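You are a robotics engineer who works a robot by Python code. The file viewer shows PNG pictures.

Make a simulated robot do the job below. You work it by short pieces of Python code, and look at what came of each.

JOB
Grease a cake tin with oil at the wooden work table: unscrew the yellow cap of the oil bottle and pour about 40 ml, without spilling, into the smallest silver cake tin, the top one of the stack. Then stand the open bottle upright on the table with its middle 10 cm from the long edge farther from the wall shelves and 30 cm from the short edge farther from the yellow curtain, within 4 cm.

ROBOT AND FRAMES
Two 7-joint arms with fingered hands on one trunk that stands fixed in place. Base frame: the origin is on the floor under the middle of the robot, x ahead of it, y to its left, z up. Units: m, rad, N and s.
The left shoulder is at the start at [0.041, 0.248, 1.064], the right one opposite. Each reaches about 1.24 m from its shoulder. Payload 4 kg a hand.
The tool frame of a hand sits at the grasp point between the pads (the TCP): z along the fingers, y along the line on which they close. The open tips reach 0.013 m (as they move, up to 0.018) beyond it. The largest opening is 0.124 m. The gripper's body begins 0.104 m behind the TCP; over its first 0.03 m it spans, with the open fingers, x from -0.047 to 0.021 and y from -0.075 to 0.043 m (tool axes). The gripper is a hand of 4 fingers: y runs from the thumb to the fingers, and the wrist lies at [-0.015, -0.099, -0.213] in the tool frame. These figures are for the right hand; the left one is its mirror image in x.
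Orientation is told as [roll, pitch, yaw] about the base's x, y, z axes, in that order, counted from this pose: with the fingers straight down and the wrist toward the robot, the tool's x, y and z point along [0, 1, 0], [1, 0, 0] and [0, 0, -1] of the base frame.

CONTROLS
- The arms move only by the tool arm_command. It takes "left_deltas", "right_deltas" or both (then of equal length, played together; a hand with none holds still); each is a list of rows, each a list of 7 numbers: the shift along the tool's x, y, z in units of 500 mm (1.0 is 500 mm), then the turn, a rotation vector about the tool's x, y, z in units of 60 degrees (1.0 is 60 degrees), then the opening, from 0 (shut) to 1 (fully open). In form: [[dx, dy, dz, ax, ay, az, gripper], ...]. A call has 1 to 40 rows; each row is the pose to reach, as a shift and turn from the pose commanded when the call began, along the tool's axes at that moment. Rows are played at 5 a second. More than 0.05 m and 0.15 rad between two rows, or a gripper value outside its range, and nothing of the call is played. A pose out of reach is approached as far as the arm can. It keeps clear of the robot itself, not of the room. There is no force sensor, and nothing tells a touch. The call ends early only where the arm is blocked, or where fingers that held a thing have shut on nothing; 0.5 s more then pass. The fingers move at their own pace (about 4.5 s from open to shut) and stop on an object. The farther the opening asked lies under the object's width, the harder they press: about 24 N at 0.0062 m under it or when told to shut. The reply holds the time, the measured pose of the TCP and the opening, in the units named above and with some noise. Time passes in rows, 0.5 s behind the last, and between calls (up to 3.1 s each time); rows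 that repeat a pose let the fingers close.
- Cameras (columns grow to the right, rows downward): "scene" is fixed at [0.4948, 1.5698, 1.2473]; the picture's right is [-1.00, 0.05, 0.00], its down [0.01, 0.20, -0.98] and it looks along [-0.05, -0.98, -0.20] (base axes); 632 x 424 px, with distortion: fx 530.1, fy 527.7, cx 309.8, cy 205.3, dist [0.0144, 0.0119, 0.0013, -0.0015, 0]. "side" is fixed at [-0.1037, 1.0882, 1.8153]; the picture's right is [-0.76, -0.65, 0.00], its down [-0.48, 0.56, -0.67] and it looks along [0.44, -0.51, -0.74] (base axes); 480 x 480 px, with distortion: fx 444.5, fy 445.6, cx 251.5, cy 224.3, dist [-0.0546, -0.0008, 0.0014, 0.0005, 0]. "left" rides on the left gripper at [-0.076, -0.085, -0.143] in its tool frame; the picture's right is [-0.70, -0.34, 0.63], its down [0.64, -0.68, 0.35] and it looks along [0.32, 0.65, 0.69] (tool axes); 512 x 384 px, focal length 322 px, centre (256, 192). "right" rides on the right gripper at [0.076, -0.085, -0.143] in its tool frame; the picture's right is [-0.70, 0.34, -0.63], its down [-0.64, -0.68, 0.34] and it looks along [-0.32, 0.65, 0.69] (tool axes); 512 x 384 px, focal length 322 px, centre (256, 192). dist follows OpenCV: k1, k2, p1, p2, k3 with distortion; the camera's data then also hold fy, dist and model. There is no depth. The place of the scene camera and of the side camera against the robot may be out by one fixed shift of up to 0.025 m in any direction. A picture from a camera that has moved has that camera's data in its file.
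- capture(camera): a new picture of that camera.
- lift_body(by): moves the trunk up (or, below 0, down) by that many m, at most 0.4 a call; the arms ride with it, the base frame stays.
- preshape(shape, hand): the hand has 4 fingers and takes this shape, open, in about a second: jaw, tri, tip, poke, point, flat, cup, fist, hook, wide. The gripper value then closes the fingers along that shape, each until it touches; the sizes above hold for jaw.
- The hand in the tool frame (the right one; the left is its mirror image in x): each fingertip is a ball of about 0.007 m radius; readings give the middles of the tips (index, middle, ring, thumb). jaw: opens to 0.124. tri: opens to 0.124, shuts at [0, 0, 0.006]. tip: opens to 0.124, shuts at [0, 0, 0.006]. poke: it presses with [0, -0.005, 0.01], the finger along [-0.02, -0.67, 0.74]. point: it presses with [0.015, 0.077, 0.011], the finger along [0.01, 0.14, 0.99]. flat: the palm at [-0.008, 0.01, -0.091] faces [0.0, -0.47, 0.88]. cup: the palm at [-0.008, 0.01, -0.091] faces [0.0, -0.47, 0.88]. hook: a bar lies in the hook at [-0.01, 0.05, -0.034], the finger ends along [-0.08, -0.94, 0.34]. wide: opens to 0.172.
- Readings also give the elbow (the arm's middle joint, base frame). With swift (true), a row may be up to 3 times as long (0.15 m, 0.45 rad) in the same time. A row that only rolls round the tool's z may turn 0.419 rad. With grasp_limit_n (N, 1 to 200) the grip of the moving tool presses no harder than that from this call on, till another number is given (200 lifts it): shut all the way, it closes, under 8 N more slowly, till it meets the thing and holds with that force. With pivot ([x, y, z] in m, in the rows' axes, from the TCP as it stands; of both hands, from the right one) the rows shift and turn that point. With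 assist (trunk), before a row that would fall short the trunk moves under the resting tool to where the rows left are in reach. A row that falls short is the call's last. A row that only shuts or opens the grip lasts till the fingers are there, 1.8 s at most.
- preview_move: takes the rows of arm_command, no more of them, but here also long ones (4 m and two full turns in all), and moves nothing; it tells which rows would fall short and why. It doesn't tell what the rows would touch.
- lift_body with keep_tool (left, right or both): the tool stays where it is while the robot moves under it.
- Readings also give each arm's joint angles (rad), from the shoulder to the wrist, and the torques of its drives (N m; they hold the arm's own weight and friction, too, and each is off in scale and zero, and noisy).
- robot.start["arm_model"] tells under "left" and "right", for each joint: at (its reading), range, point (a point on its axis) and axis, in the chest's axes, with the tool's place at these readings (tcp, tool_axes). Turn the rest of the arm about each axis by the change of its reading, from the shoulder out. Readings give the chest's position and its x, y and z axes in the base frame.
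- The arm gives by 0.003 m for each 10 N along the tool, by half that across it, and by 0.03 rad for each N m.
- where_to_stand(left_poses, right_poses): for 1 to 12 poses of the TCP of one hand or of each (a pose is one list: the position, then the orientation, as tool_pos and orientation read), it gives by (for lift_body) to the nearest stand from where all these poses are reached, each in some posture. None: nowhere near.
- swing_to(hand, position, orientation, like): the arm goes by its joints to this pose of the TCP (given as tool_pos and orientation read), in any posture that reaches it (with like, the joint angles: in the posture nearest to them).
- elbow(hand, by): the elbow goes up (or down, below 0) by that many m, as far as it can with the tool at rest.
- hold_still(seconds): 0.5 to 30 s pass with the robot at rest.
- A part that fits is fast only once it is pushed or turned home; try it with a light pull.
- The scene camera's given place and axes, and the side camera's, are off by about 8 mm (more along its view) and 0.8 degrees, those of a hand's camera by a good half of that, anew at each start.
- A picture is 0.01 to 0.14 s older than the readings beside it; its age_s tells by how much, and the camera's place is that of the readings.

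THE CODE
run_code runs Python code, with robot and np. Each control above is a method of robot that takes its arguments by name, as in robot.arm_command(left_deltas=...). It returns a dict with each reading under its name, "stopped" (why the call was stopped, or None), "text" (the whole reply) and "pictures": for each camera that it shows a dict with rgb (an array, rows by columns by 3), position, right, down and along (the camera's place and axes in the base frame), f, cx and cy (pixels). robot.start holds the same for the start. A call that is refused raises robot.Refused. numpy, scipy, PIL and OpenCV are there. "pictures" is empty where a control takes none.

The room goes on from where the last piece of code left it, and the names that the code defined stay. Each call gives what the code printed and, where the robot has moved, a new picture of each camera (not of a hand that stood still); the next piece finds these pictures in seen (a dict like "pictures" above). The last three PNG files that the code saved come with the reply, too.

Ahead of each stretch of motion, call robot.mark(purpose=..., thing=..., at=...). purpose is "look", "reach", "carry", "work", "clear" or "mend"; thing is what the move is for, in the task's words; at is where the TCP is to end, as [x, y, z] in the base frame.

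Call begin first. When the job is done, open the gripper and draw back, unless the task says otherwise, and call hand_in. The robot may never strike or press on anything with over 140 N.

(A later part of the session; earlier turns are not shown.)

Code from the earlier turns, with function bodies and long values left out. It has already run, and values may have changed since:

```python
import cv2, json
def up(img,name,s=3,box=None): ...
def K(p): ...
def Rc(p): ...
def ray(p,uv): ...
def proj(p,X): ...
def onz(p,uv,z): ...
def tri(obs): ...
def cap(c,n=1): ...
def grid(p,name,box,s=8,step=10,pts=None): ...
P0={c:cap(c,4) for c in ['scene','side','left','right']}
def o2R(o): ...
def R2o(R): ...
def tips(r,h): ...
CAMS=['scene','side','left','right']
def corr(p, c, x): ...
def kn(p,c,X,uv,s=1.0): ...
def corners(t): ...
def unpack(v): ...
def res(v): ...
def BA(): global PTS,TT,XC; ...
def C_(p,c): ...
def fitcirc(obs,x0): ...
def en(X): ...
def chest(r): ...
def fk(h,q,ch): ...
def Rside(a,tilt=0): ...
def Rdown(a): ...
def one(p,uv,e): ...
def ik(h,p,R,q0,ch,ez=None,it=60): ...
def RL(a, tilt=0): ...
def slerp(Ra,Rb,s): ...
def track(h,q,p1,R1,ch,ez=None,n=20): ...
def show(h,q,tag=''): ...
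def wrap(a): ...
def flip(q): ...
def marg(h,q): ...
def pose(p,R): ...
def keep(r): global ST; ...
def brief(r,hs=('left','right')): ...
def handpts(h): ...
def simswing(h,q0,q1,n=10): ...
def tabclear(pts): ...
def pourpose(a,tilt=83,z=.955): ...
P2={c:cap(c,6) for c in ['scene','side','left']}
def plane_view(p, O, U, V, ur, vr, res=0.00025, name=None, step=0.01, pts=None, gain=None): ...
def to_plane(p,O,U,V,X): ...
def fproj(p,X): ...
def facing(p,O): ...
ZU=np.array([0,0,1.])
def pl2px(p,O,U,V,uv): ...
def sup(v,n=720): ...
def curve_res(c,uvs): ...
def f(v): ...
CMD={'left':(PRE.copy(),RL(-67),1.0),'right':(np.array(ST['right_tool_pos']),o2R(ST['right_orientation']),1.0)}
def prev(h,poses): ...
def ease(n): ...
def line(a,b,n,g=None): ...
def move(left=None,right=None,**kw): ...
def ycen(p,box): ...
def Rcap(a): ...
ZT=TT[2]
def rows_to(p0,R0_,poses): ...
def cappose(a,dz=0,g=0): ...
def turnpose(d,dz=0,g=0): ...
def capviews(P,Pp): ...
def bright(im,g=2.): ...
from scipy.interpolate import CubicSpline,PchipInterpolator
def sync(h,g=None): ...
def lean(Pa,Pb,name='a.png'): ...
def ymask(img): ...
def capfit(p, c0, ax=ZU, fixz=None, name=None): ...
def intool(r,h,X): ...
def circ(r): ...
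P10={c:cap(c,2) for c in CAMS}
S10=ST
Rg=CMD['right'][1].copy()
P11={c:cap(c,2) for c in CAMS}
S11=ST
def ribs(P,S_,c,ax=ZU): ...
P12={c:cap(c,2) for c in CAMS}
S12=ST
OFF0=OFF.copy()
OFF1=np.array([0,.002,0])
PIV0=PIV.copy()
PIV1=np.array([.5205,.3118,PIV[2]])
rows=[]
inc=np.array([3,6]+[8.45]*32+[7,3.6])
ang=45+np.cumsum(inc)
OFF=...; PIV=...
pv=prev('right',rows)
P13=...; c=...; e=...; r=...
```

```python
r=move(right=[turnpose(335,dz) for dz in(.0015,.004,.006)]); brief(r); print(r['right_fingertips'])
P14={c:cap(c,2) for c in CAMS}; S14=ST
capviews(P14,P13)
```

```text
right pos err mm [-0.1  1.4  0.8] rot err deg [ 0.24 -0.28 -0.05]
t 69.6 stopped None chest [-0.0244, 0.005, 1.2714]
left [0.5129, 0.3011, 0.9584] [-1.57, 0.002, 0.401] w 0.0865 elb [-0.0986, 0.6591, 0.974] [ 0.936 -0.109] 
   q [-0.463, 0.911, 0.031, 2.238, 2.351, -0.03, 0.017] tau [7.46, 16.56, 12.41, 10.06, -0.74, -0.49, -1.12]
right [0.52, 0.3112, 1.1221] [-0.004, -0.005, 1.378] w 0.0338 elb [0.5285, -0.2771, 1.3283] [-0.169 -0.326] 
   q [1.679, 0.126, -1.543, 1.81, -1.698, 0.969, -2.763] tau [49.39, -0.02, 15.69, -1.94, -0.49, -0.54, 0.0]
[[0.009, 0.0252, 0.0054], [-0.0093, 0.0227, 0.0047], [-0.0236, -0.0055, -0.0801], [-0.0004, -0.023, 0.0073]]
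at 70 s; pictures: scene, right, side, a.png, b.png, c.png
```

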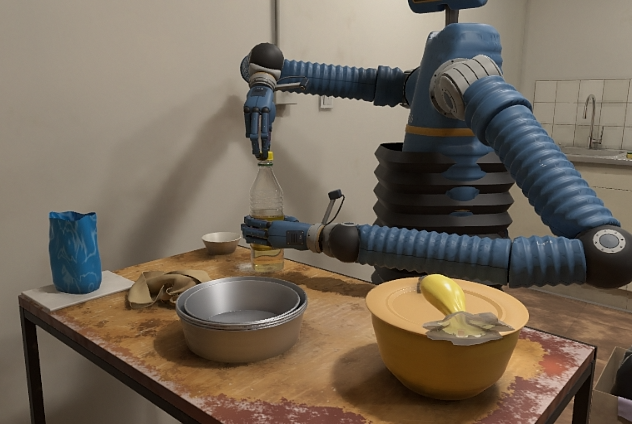

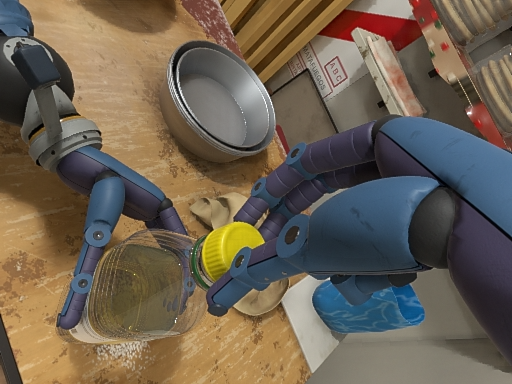

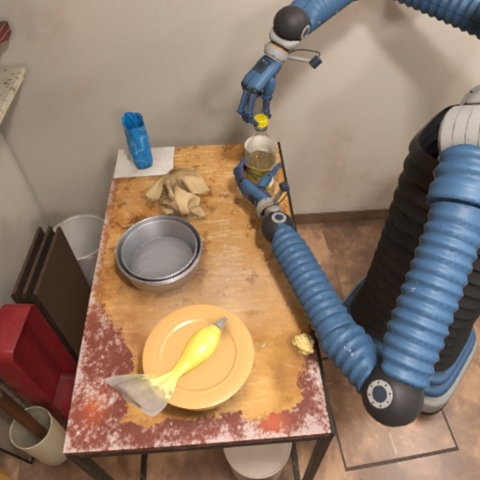

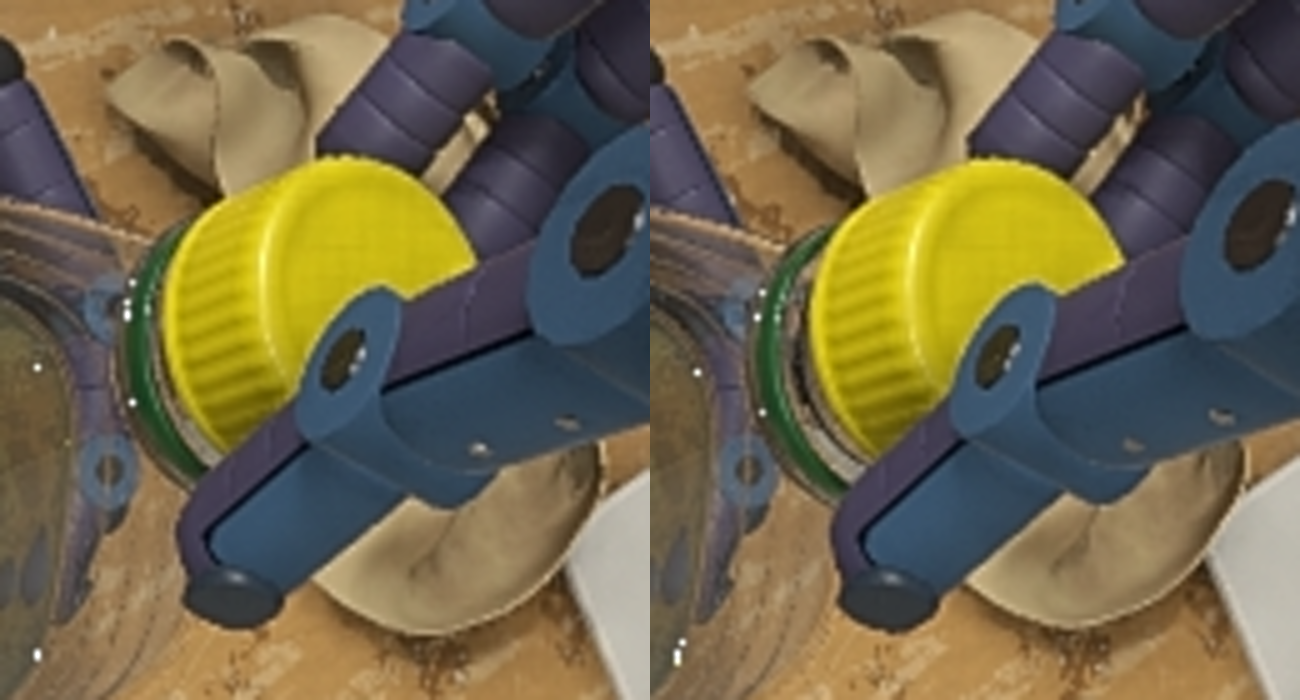

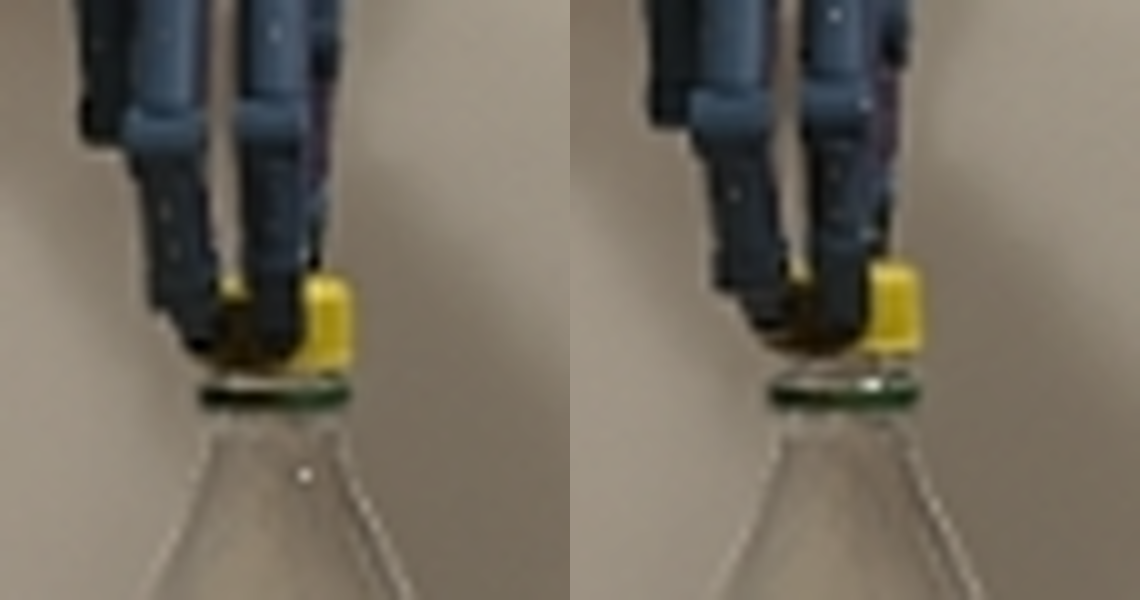

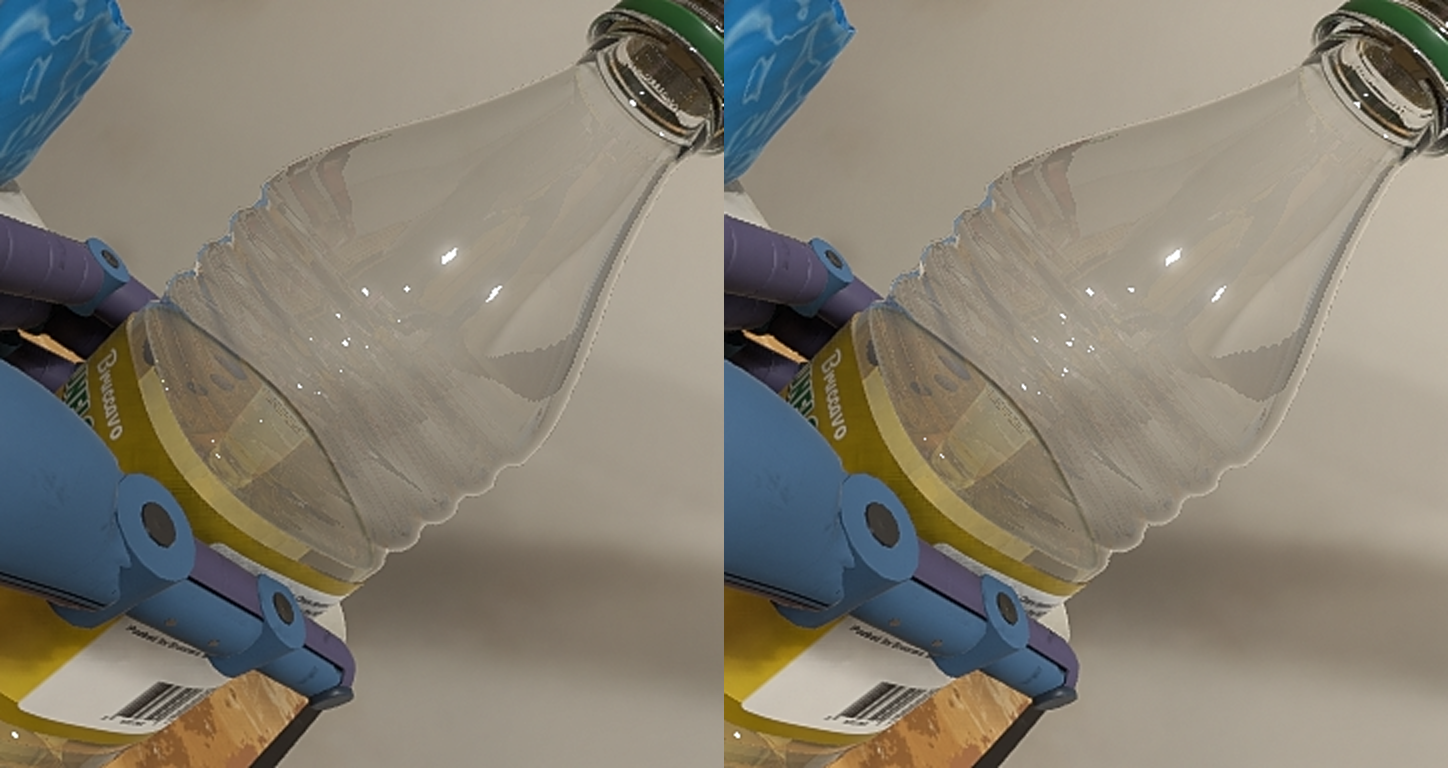

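```python
def spath(W,n,s=None):
    W=np.array(W,float); d=np.r_[0,np.cumsum(np.linalg.norm(np.diff(W,axis=0),axis=1))]; cs=PchipInterpolator(d/d[-1],W)
    return cs(ease(n) if s is None else s)
p0=CMD['right'][0]; CP=np.array([.72,.29,.8545])
robot.mark(purpose='carry',thing='yellow cap',at=[float(x) for x in CP])
n=18; W=spath([p0,p0+[0,0,.018],p0+[.03,-.003,.032],[.62,.30,1.135],[.70,.292,1.03],CP+[0,0,.06],CP],n)
rows=[(W[i],slerp(CMD['right'][1],Rdown(73),ease(n)[i]),0) for i in range(n)]
print(np.round(W,3)); pv=prev('right',rows)
if pv['text'].startswith('every'):
    r=move(right=rows); brief(r); print(r['right_fingertips'])
    P15={c:cap(c,6) for c in CAMS}; S15=ST
    up(P15['right']['rgb'],'a.png',4,(130,160,350,350))
    uv=fproj(C_(P15['scene'],'scene'),CP)[0].astype(int); grid(P15['scene'],'b.png',(uv[0]-40,uv[1]-45,uv[0]+40,uv[1]+25),12)
```

```text
[[0.52  0.31  1.126]
 [0.52  0.31  1.137]
 [0.529 0.309 1.148]
 [0.553 0.307 1.153]
 [0.581 0.304 1.149]
 [0.611 0.301 1.139]
 [0.637 0.298 1.124]
 [0.662 0.296 1.099]
 [0.684 0.294 1.067]
 [0.699 0.292 1.033]
 [0.708 0.291 1.001]
 [0.715 0.29  0.968]
 [0.719 0.29  0.936]
 [0.72  0.29  0.909]
 [0.72  0.29  0.887]
 [0.72  0.29  0.869]
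 [0.72  0.29  0.858]
 [0.72  0.29  0.854]]
right hand would fall short: row 8, 9, 10, 11, 12, 13, 14, 15, 16, 17, 18 (row 8: joint 7 at its end (1 is at the shoulder); short by 0.034 m and 0.0 rad; another posture of the arm reaches the last pose; with assist the robot looks for a place from which the rows are in reach)
right fingertips at the last pose, as now bent (base frame): [[0.718, 0.319, 0.851], [0.735, 0.312, 0.851], [0.741, 0.279, 0.936], [0.713, 0.27, 0.848]]
at 70 s; pictures: scene, side
```

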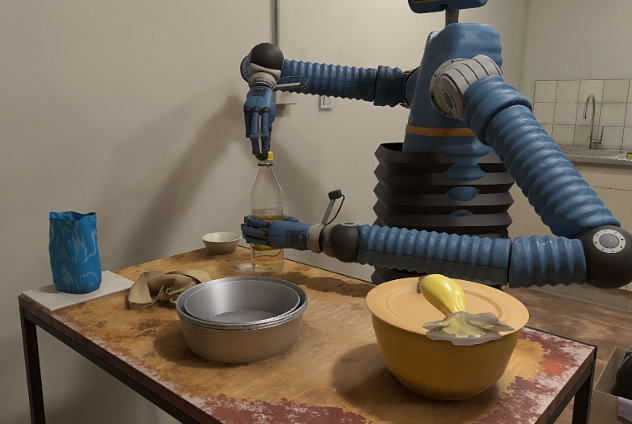

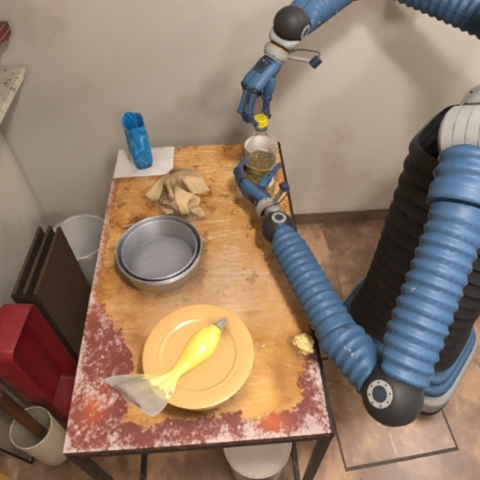

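```python
CP=np.array([.745,.29,.8545]); CH=chest(ST)
W=spath([p0,p0+[0,0,.018],p0+[.03,-.003,.032],[.63,.30,1.135],[.725,.292,1.03],CP+[0,0,.06],CP],n)
for a in(60,55,50,45,40):
    sy=np.clip(ease(n)*1.6-.1,0,1)
    rows=[(W[i],slerp(CMD['right'][1],Rdown(a),sy[i]),0) for i in range(n)]
    print(a); pv=prev('right',rows)
    if pv['text'].startswith('every'): break
q=np.array(ST['right_joint angles'])
for p,R,g in rows[1::2]:
    q,e,m=track('right',q,p,R,CH,None,3); cam=p+R@[.076,-.085,-.143]; show('right',q,'cam %s d %.3f'%(np.round(cam,3),np.linalg.norm(cam[:2]-[.52,.313])))
```

```text
60
every row is in reach
right fingertips at the last pose, as now bent (base frame): [[0.749, 0.319, 0.851], [0.764, 0.308, 0.851], [0.762, 0.275, 0.936], [0.733, 0.272, 0.848]]
cam [0.429 0.241 1.281] d 0.116 [ 1.69  0.12 -1.53  1.78 -1.66  0.99 -2.79] tcp [0.52  0.31  1.138] elb [ 0.529 -0.271  1.332] en [-0.165 -0.322] wr [0.516 0.21  1.351]
cam [0.463 0.24  1.296] d 0.092 [ 1.7   0.12 -1.52  1.72 -1.63  1.   -2.83] tcp [0.556 0.306 1.153] elb [ 0.528 -0.274  1.337] en [-0.166 -0.324] wr [0.548 0.206 1.366]
cam [0.518 0.242 1.283] d 0.071 [ 1.68  0.12 -1.53  1.61 -1.63  0.99 -2.88] tcp [0.616 0.301 1.14 ] elb [ 0.529 -0.273  1.326] en [-0.167 -0.323] wr [0.601 0.202 1.353]
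cam [0.573 0.245 1.247] d 0.086 [ 1.64  0.11 -1.56  1.5  -1.66  0.96 -2.89] tcp [0.675 0.296 1.104] elb [ 0.531 -0.267  1.305] en [-0.164 -0.317] wr [0.652 0.199 1.317]
cam [0.615 0.251 1.183] d 0.114 [ 1.58  0.09 -1.61  1.4  -1.72  0.9  -2.87] tcp [0.721 0.292 1.04 ] elb [ 0.533 -0.257  1.271] en [-0.158 -0.309] wr [0.69  0.197 1.253]
cam [0.631 0.255 1.116] d 0.125 [ 1.51  0.07 -1.66  1.35 -1.8   0.84 -2.83] tcp [0.739 0.291 0.973] elb [ 0.531 -0.25   1.237] en [-0.152 -0.305] wr [0.703 0.197 1.186]
cam [0.637 0.254 1.055] d 0.131 [ 1.45  0.06 -1.69  1.3  -1.84  0.79 -2.85] tcp [0.745 0.29  0.912] elb [ 0.528 -0.243  1.203] en [-0.144 -0.302] wr [0.708 0.197 1.125]
cam [0.637 0.254 1.013] d 0.131 [ 1.41  0.05 -1.72  1.27 -1.87  0.75 -2.85] tcp [0.745 0.29  0.87 ] elb [ 0.524 -0.238  1.18 ] en [-0.138 -0.301] wr [0.708 0.197 1.083]
cam [0.637 0.254 0.998] d 0.131 [ 1.39  0.05 -1.72  1.26 -1.87  0.73 -2.86] tcp [0.745 0.29  0.855] elb [ 0.523 -0.235  1.171] en [-0.135 -0.301] wr [0.708 0.197 1.068]
at 70 s; pictures: scene, side
```

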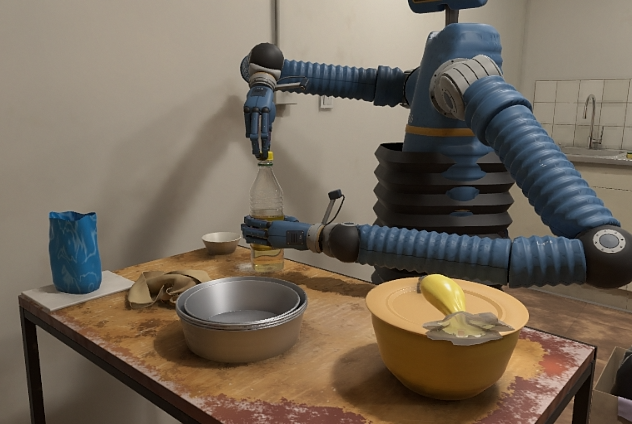

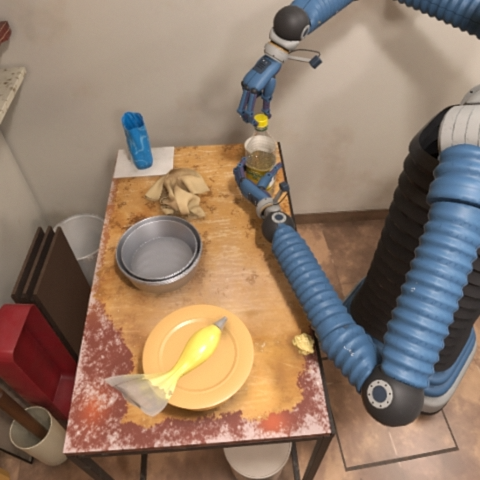

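```python
rows=[(W[i],slerp(CMD['right'][1],Rdown(58),sy[i]),0) for i in range(n)]
robot.mark(purpose='carry',thing='yellow cap',at=[float(x) for x in CP])
r=move(right=rows); brief(r); print(r['right_fingertips'])
P15={c:cap(c,6) for c in CAMS}; S15=ST
up(P15['right']['rgb'],'a.png',4,(130,160,350,350))
uv=fproj(C_(P15['scene'],'scene'),CP)[0].astype(int); grid(P15['scene'],'b.png',(uv[0]-40,uv[1]-45,uv[0]+40,uv[1]+25),12)
B0=np.array([.52,.313,ZT]); lean(P14,P15,'c.png')
```

```text
right pos err mm [1.6 1.8 1.7] rot err deg [ 0.04 -0.36  0.15]
t 73.8 stopped None chest [-0.0244, 0.0061, 1.2703]
left [0.5132, 0.3005, 0.958] [-1.573, -0.004, 0.398] w 0.0865 elb [-0.0983, 0.6587, 0.9721] [ 0.936 -0.109] 
   q [-0.461, 0.909, 0.031, 2.239, 2.396, -0.031, -0.03] tau [10.42, 16.26, 13.52, 10.86, -0.4, -0.44, -0.82]
right [0.7466, 0.2918, 0.8562] [-0.005, -0.004, 1.015] w 0.0349 elb [0.5266, -0.2391, 1.1784] [-0.141 -0.301] 
   q [1.414, 0.052, -1.74, 1.286, -1.909, 0.73, -2.779] tau [53.74, -3.31, 12.01, 0.05, -0.25, 0.02, -0.24]
[[0.0083, 0.0261, 0.0046], [-0.009, 0.0233, 0.0042], [-0.0236, -0.0055, -0.0801], [0.0006, -0.0234, 0.008]]
at 74 s; pictures: scene, right, side, a.png, b.png, c.png
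```

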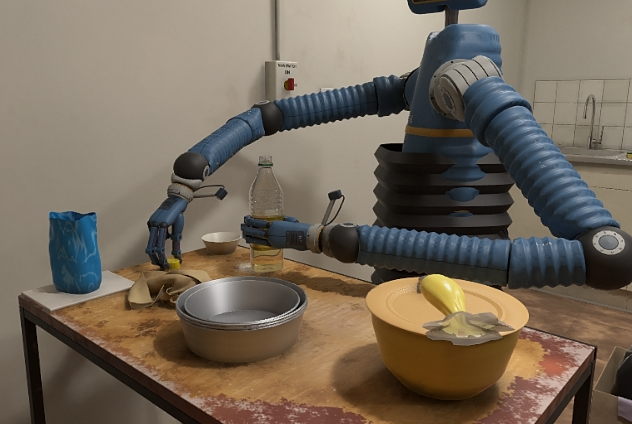

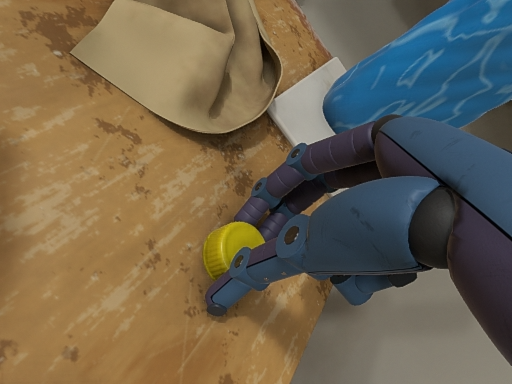

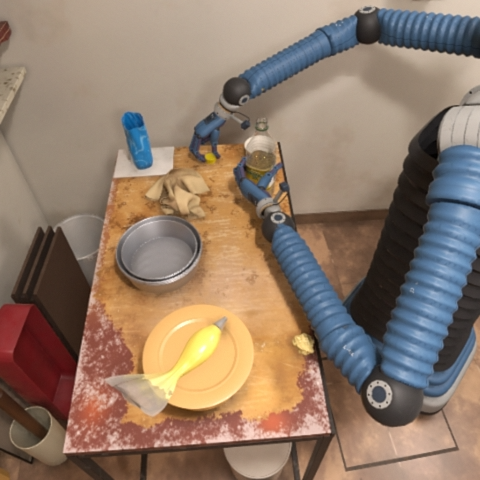

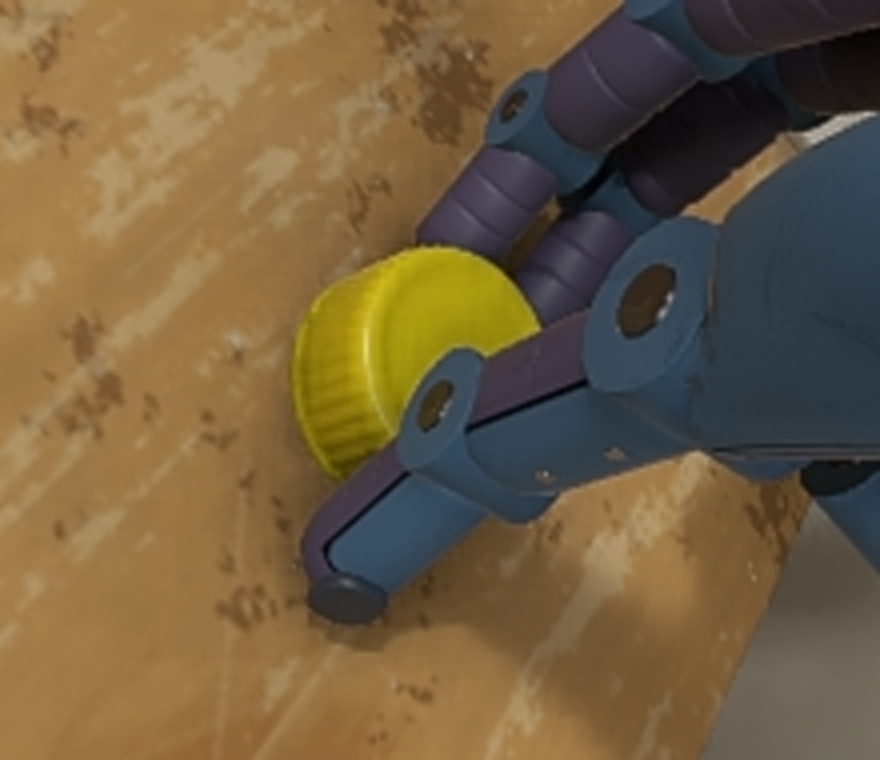

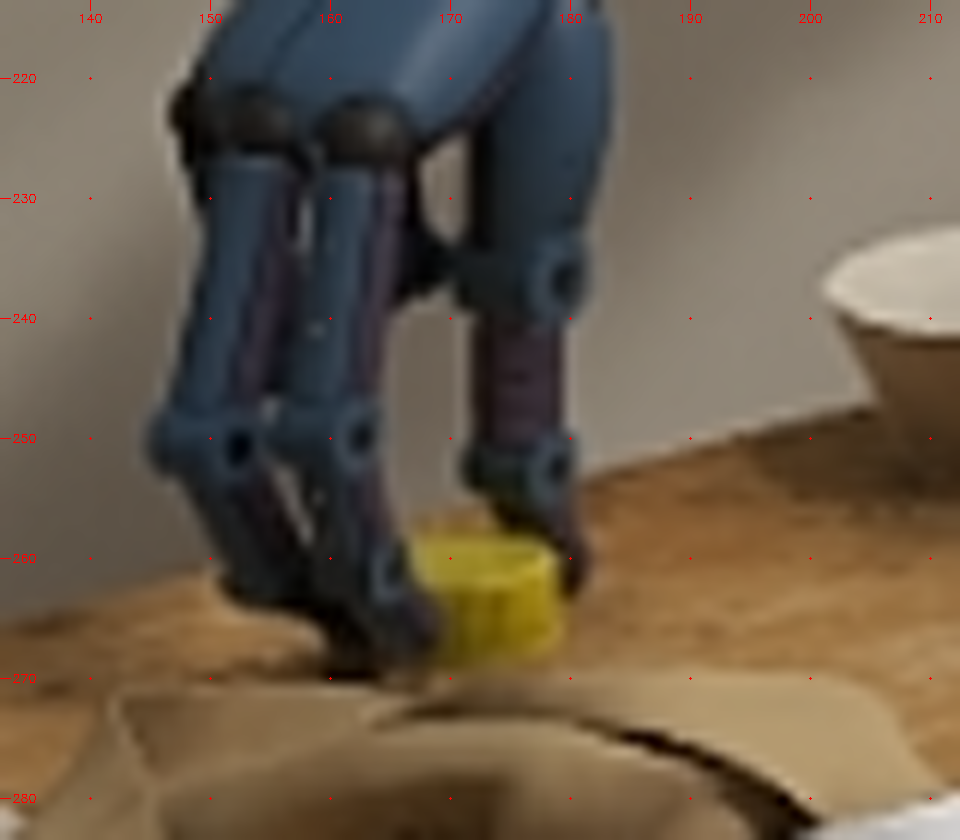

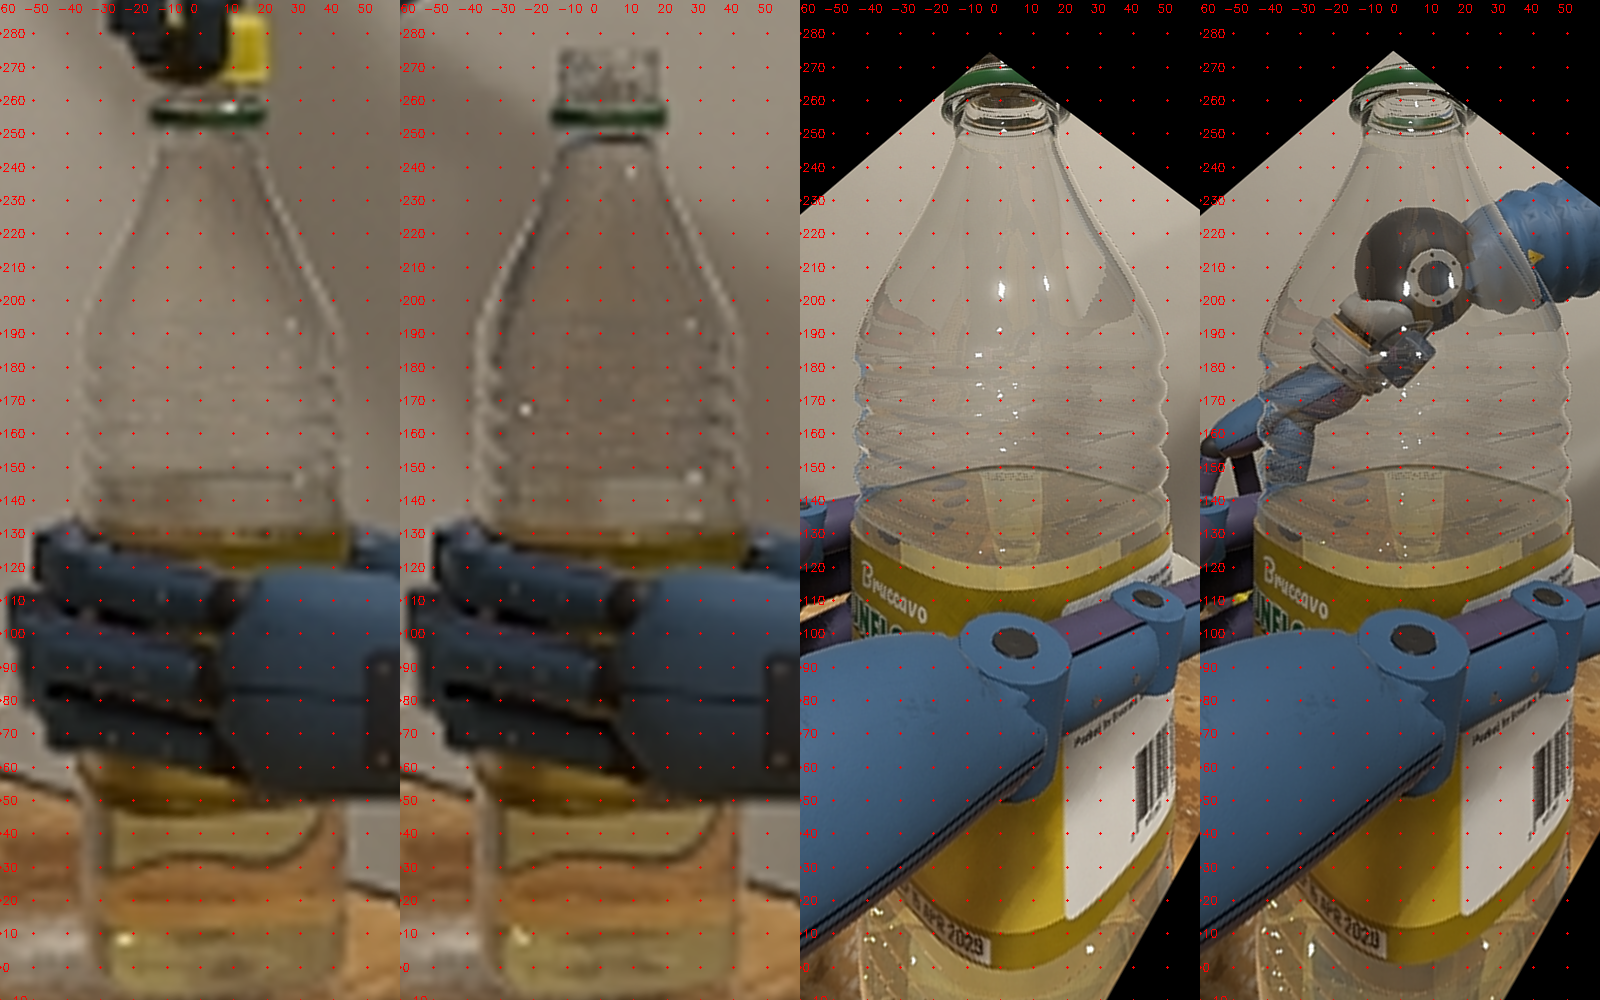

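```python
# table height near the cap by matching its texture between two right-camera pictures
pa,pb=C_(P15['right'],'right'),C_(P14['right'],'right')
def topv(p,z,xr=(.60,.70),yr=(.25,.37)):
    return cv2.cvtColor(plane_view(p,[0,0,z],np.array([1.,0,0]),np.array([0,1.,0]),xr,yr,.001,step=None),cv2.COLOR_RGB2GRAY).astype(np.float32)
pc=C_(P0['right'],'right')
for z in np.arange(.830,.844,.002):
    a=topv(pa,z,(.66,.72),(.2,.25)); b=topv(pc,z,(.65,.73),(.19,.26)); m=cv2.matchTemplate(b,cv2.GaussianBlur(a,(0,0),1),cv2.TM_CCOEFF_NORMED); print(round(z,3),m.max().round(2),np.array(np.unravel_index(m.argmax(),m.shape))-10,np.round(en(onz(pa,(310,337.5),z))[:2],4))
pL=C_(P14['left'],'left'); U=facing(pL,B0)
plane_view(pL,B0,U,ZU,(-.055,.065),(.10,.17),.0001,'a.png')
plane_view(pL,B0,U,ZU,(-.055,.065),(.13,.28),.00012,'b.png')
p=C_(P15['scene'],'scene'); plane_view(p,B0,facing(p,B0),ZU,(-.055,.065),(.13,.285),.00012,'c.png')
```

```text
0.83 0.52 [-10  10] [-0.0106  0.2529]
0.832 0.53 [-10  10] [-0.0089  0.2514]
0.834 0.53 [-10  10] [-0.0073  0.2499]
0.836 0.54 [-10  10] [-0.0056  0.2483]
0.838 0.54 [-10  10] [-0.004   0.2468]
0.84 0.55 [-10  10] [-0.0023  0.2453]
0.842 0.55 [-10  10] [-0.0007  0.2438]
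0.844 0.55 [-10  10] [0.001  0.2422]
at 74 s; pictures: a.png, b.png, c.png
```

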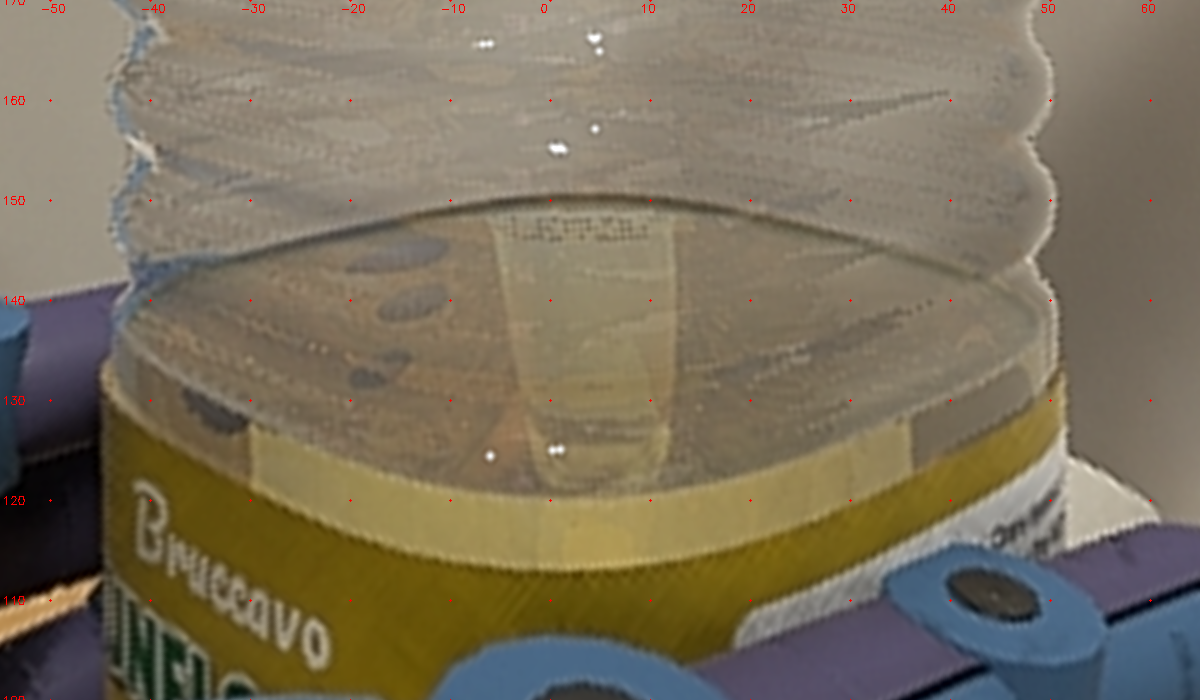

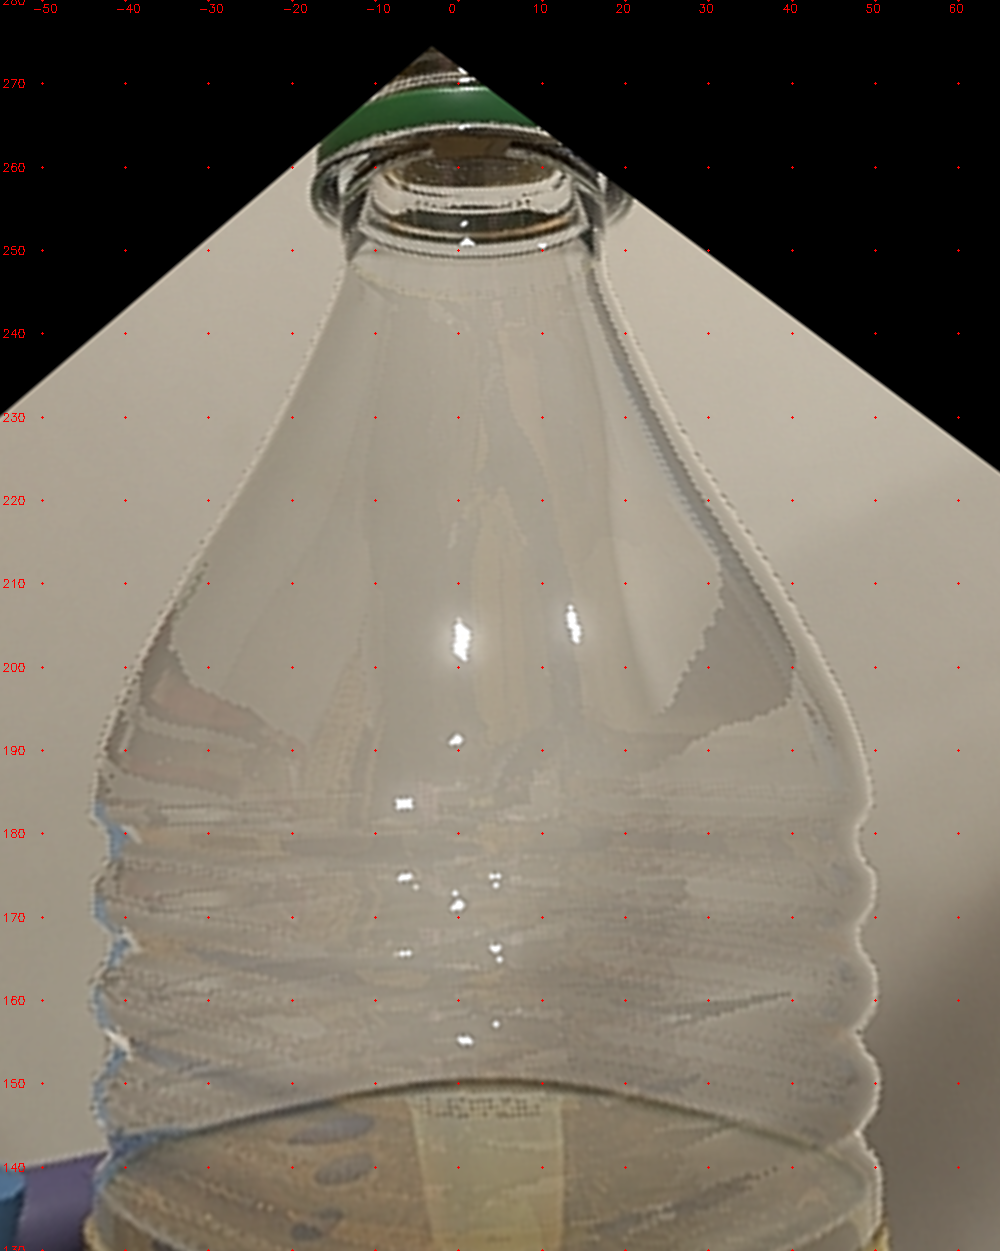

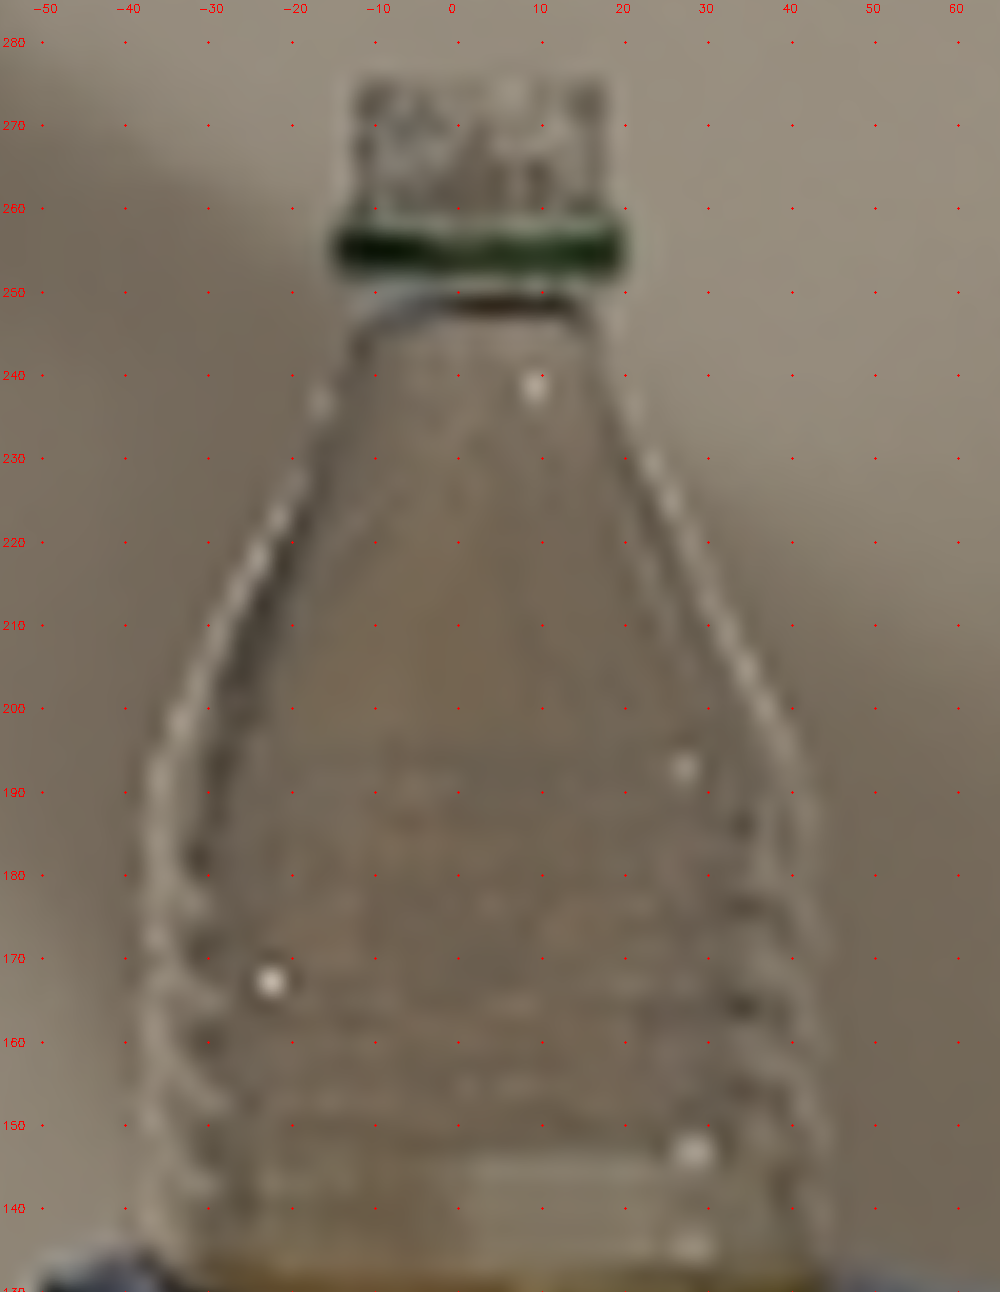

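```python
HK=np.array([.185,.195,.205,.215,.225,.235,.248])
SH=dict(a=np.array([.039,.037,.033,.028,.023,.019,.0152]),n=3.5,hl=.135,al=.0398,ao=.038,ho=.140,hg0=.2545,hg1=.2585,rg=.0178)
def nh(h,sh): s=np.clip((h-.195)/(.245-.195),0,1); return sh['n']+(2-sh['n'])*s
def sq(phi,n): return (np.abs(np.cos(phi))**n+np.abs(np.sin(phi))**n)**(-1/n)
def rad(h,phi,sh): return PchipInterpolator(np.r_[-1,.17,HK,.255,1],np.r_[sh['a'][0],sh['a'][0],sh['a'],sh['a'][-1],sh['a'][-1]])(h)*sq(phi,nh(h,sh))
def rays(p,uvs): return np.array([ray(p,uv)[1] for uv in uvs])
def sil_res(p,D,B,sh):
    t,R=B; o=R.T@(p['position']-t); d=D@R
    s0=-(d[:,:2]@o[:2])/(d[:,:2]**2).sum(1); s=s0[:,None]+np.linspace(-.035,.035,71); X=o+s[...,None]*d[:,None]
    g=np.hypot(X[...,0],X[...,1])-rad(X[...,2],np.arctan2(X[...,1],X[...,0]),sh)
    return list(g.min(1)/s0*p['f'])
PH=np.linspace(0,2*np.pi,720)
def ringpts(B,h,a,n): r=a*sq(PH,n); return B[0]+np.c_[r*np.cos(PH),r*np.sin(PH),h+0*PH]@B[1].T
def flatring(B,h,a,n):
    X=ringpts(B,h,a,n); z=(B[0]+B[1][:,2]*h)[2]; return X+np.outer((z-X[:,2])/B[1][2,2],B[1][:,2])
pL14=C_(P14['left'],'left'); U=facing(pL14,B0); f14=lambda l: pl2px(pL14,B0,U,ZU,l)
sil14=f14([(-43.8,149.5),(-43.8,161.5),(-43.7,173.5),(-43.5,185),(-42.6,190),(-38.5,200),(-33.3,210),(-27.2,220),(-21.5,230),(-16.8,240),(-13.6,249),(50.6,150),(50.3,162),(50,174),(49.6,185),(48.9,190),(45.2,200),(39,210),(32.2,220),(26.2,230),(21.3,240),(17.6,249)])
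oil14=f14([(-43,137),(-40,140.3),(-30,144.7),(-20,147.5),(-10,149.4),(3,150.3),(20,149),(30,146.7),(40,143.6),(47,140.3),(49.3,137),(-40,133),(-30,127.8),(-20,124.3),(-10,121.7),(3,120.3),(20,122.8),(30,126.2),(40,130),(47,134)])
lab14=f14([(-44.5,131.5),(-40,126.7),(-30,121),(-20,117),(-10,114.3),(3,113),(20,115.5),(30,119.3),(40,123.7),(48,128.6),(51.3,133)])
g014=f14([(-16.5,260),(-10,263.7),(0,265.3),(9,264.6)]); g114=f14([(-10,267.8),(-5,269),(2,269.5)])
pL2=C_(P2['left'],'left'); Bq=np.array([.5095,.3025,ZT]); f2=lambda l: pl2px(pL2,Bq,facing(pL2,Bq),ZU,l)
plane_view(pL2,Bq,facing(pL2,Bq),ZU,(-.06,.06),(.125,.275),.00012,'a.png')
grid(P14['right'],'b.png',(45,215,225,355),7)
```

```text
at 74 s; pictures: a.png, b.png
```

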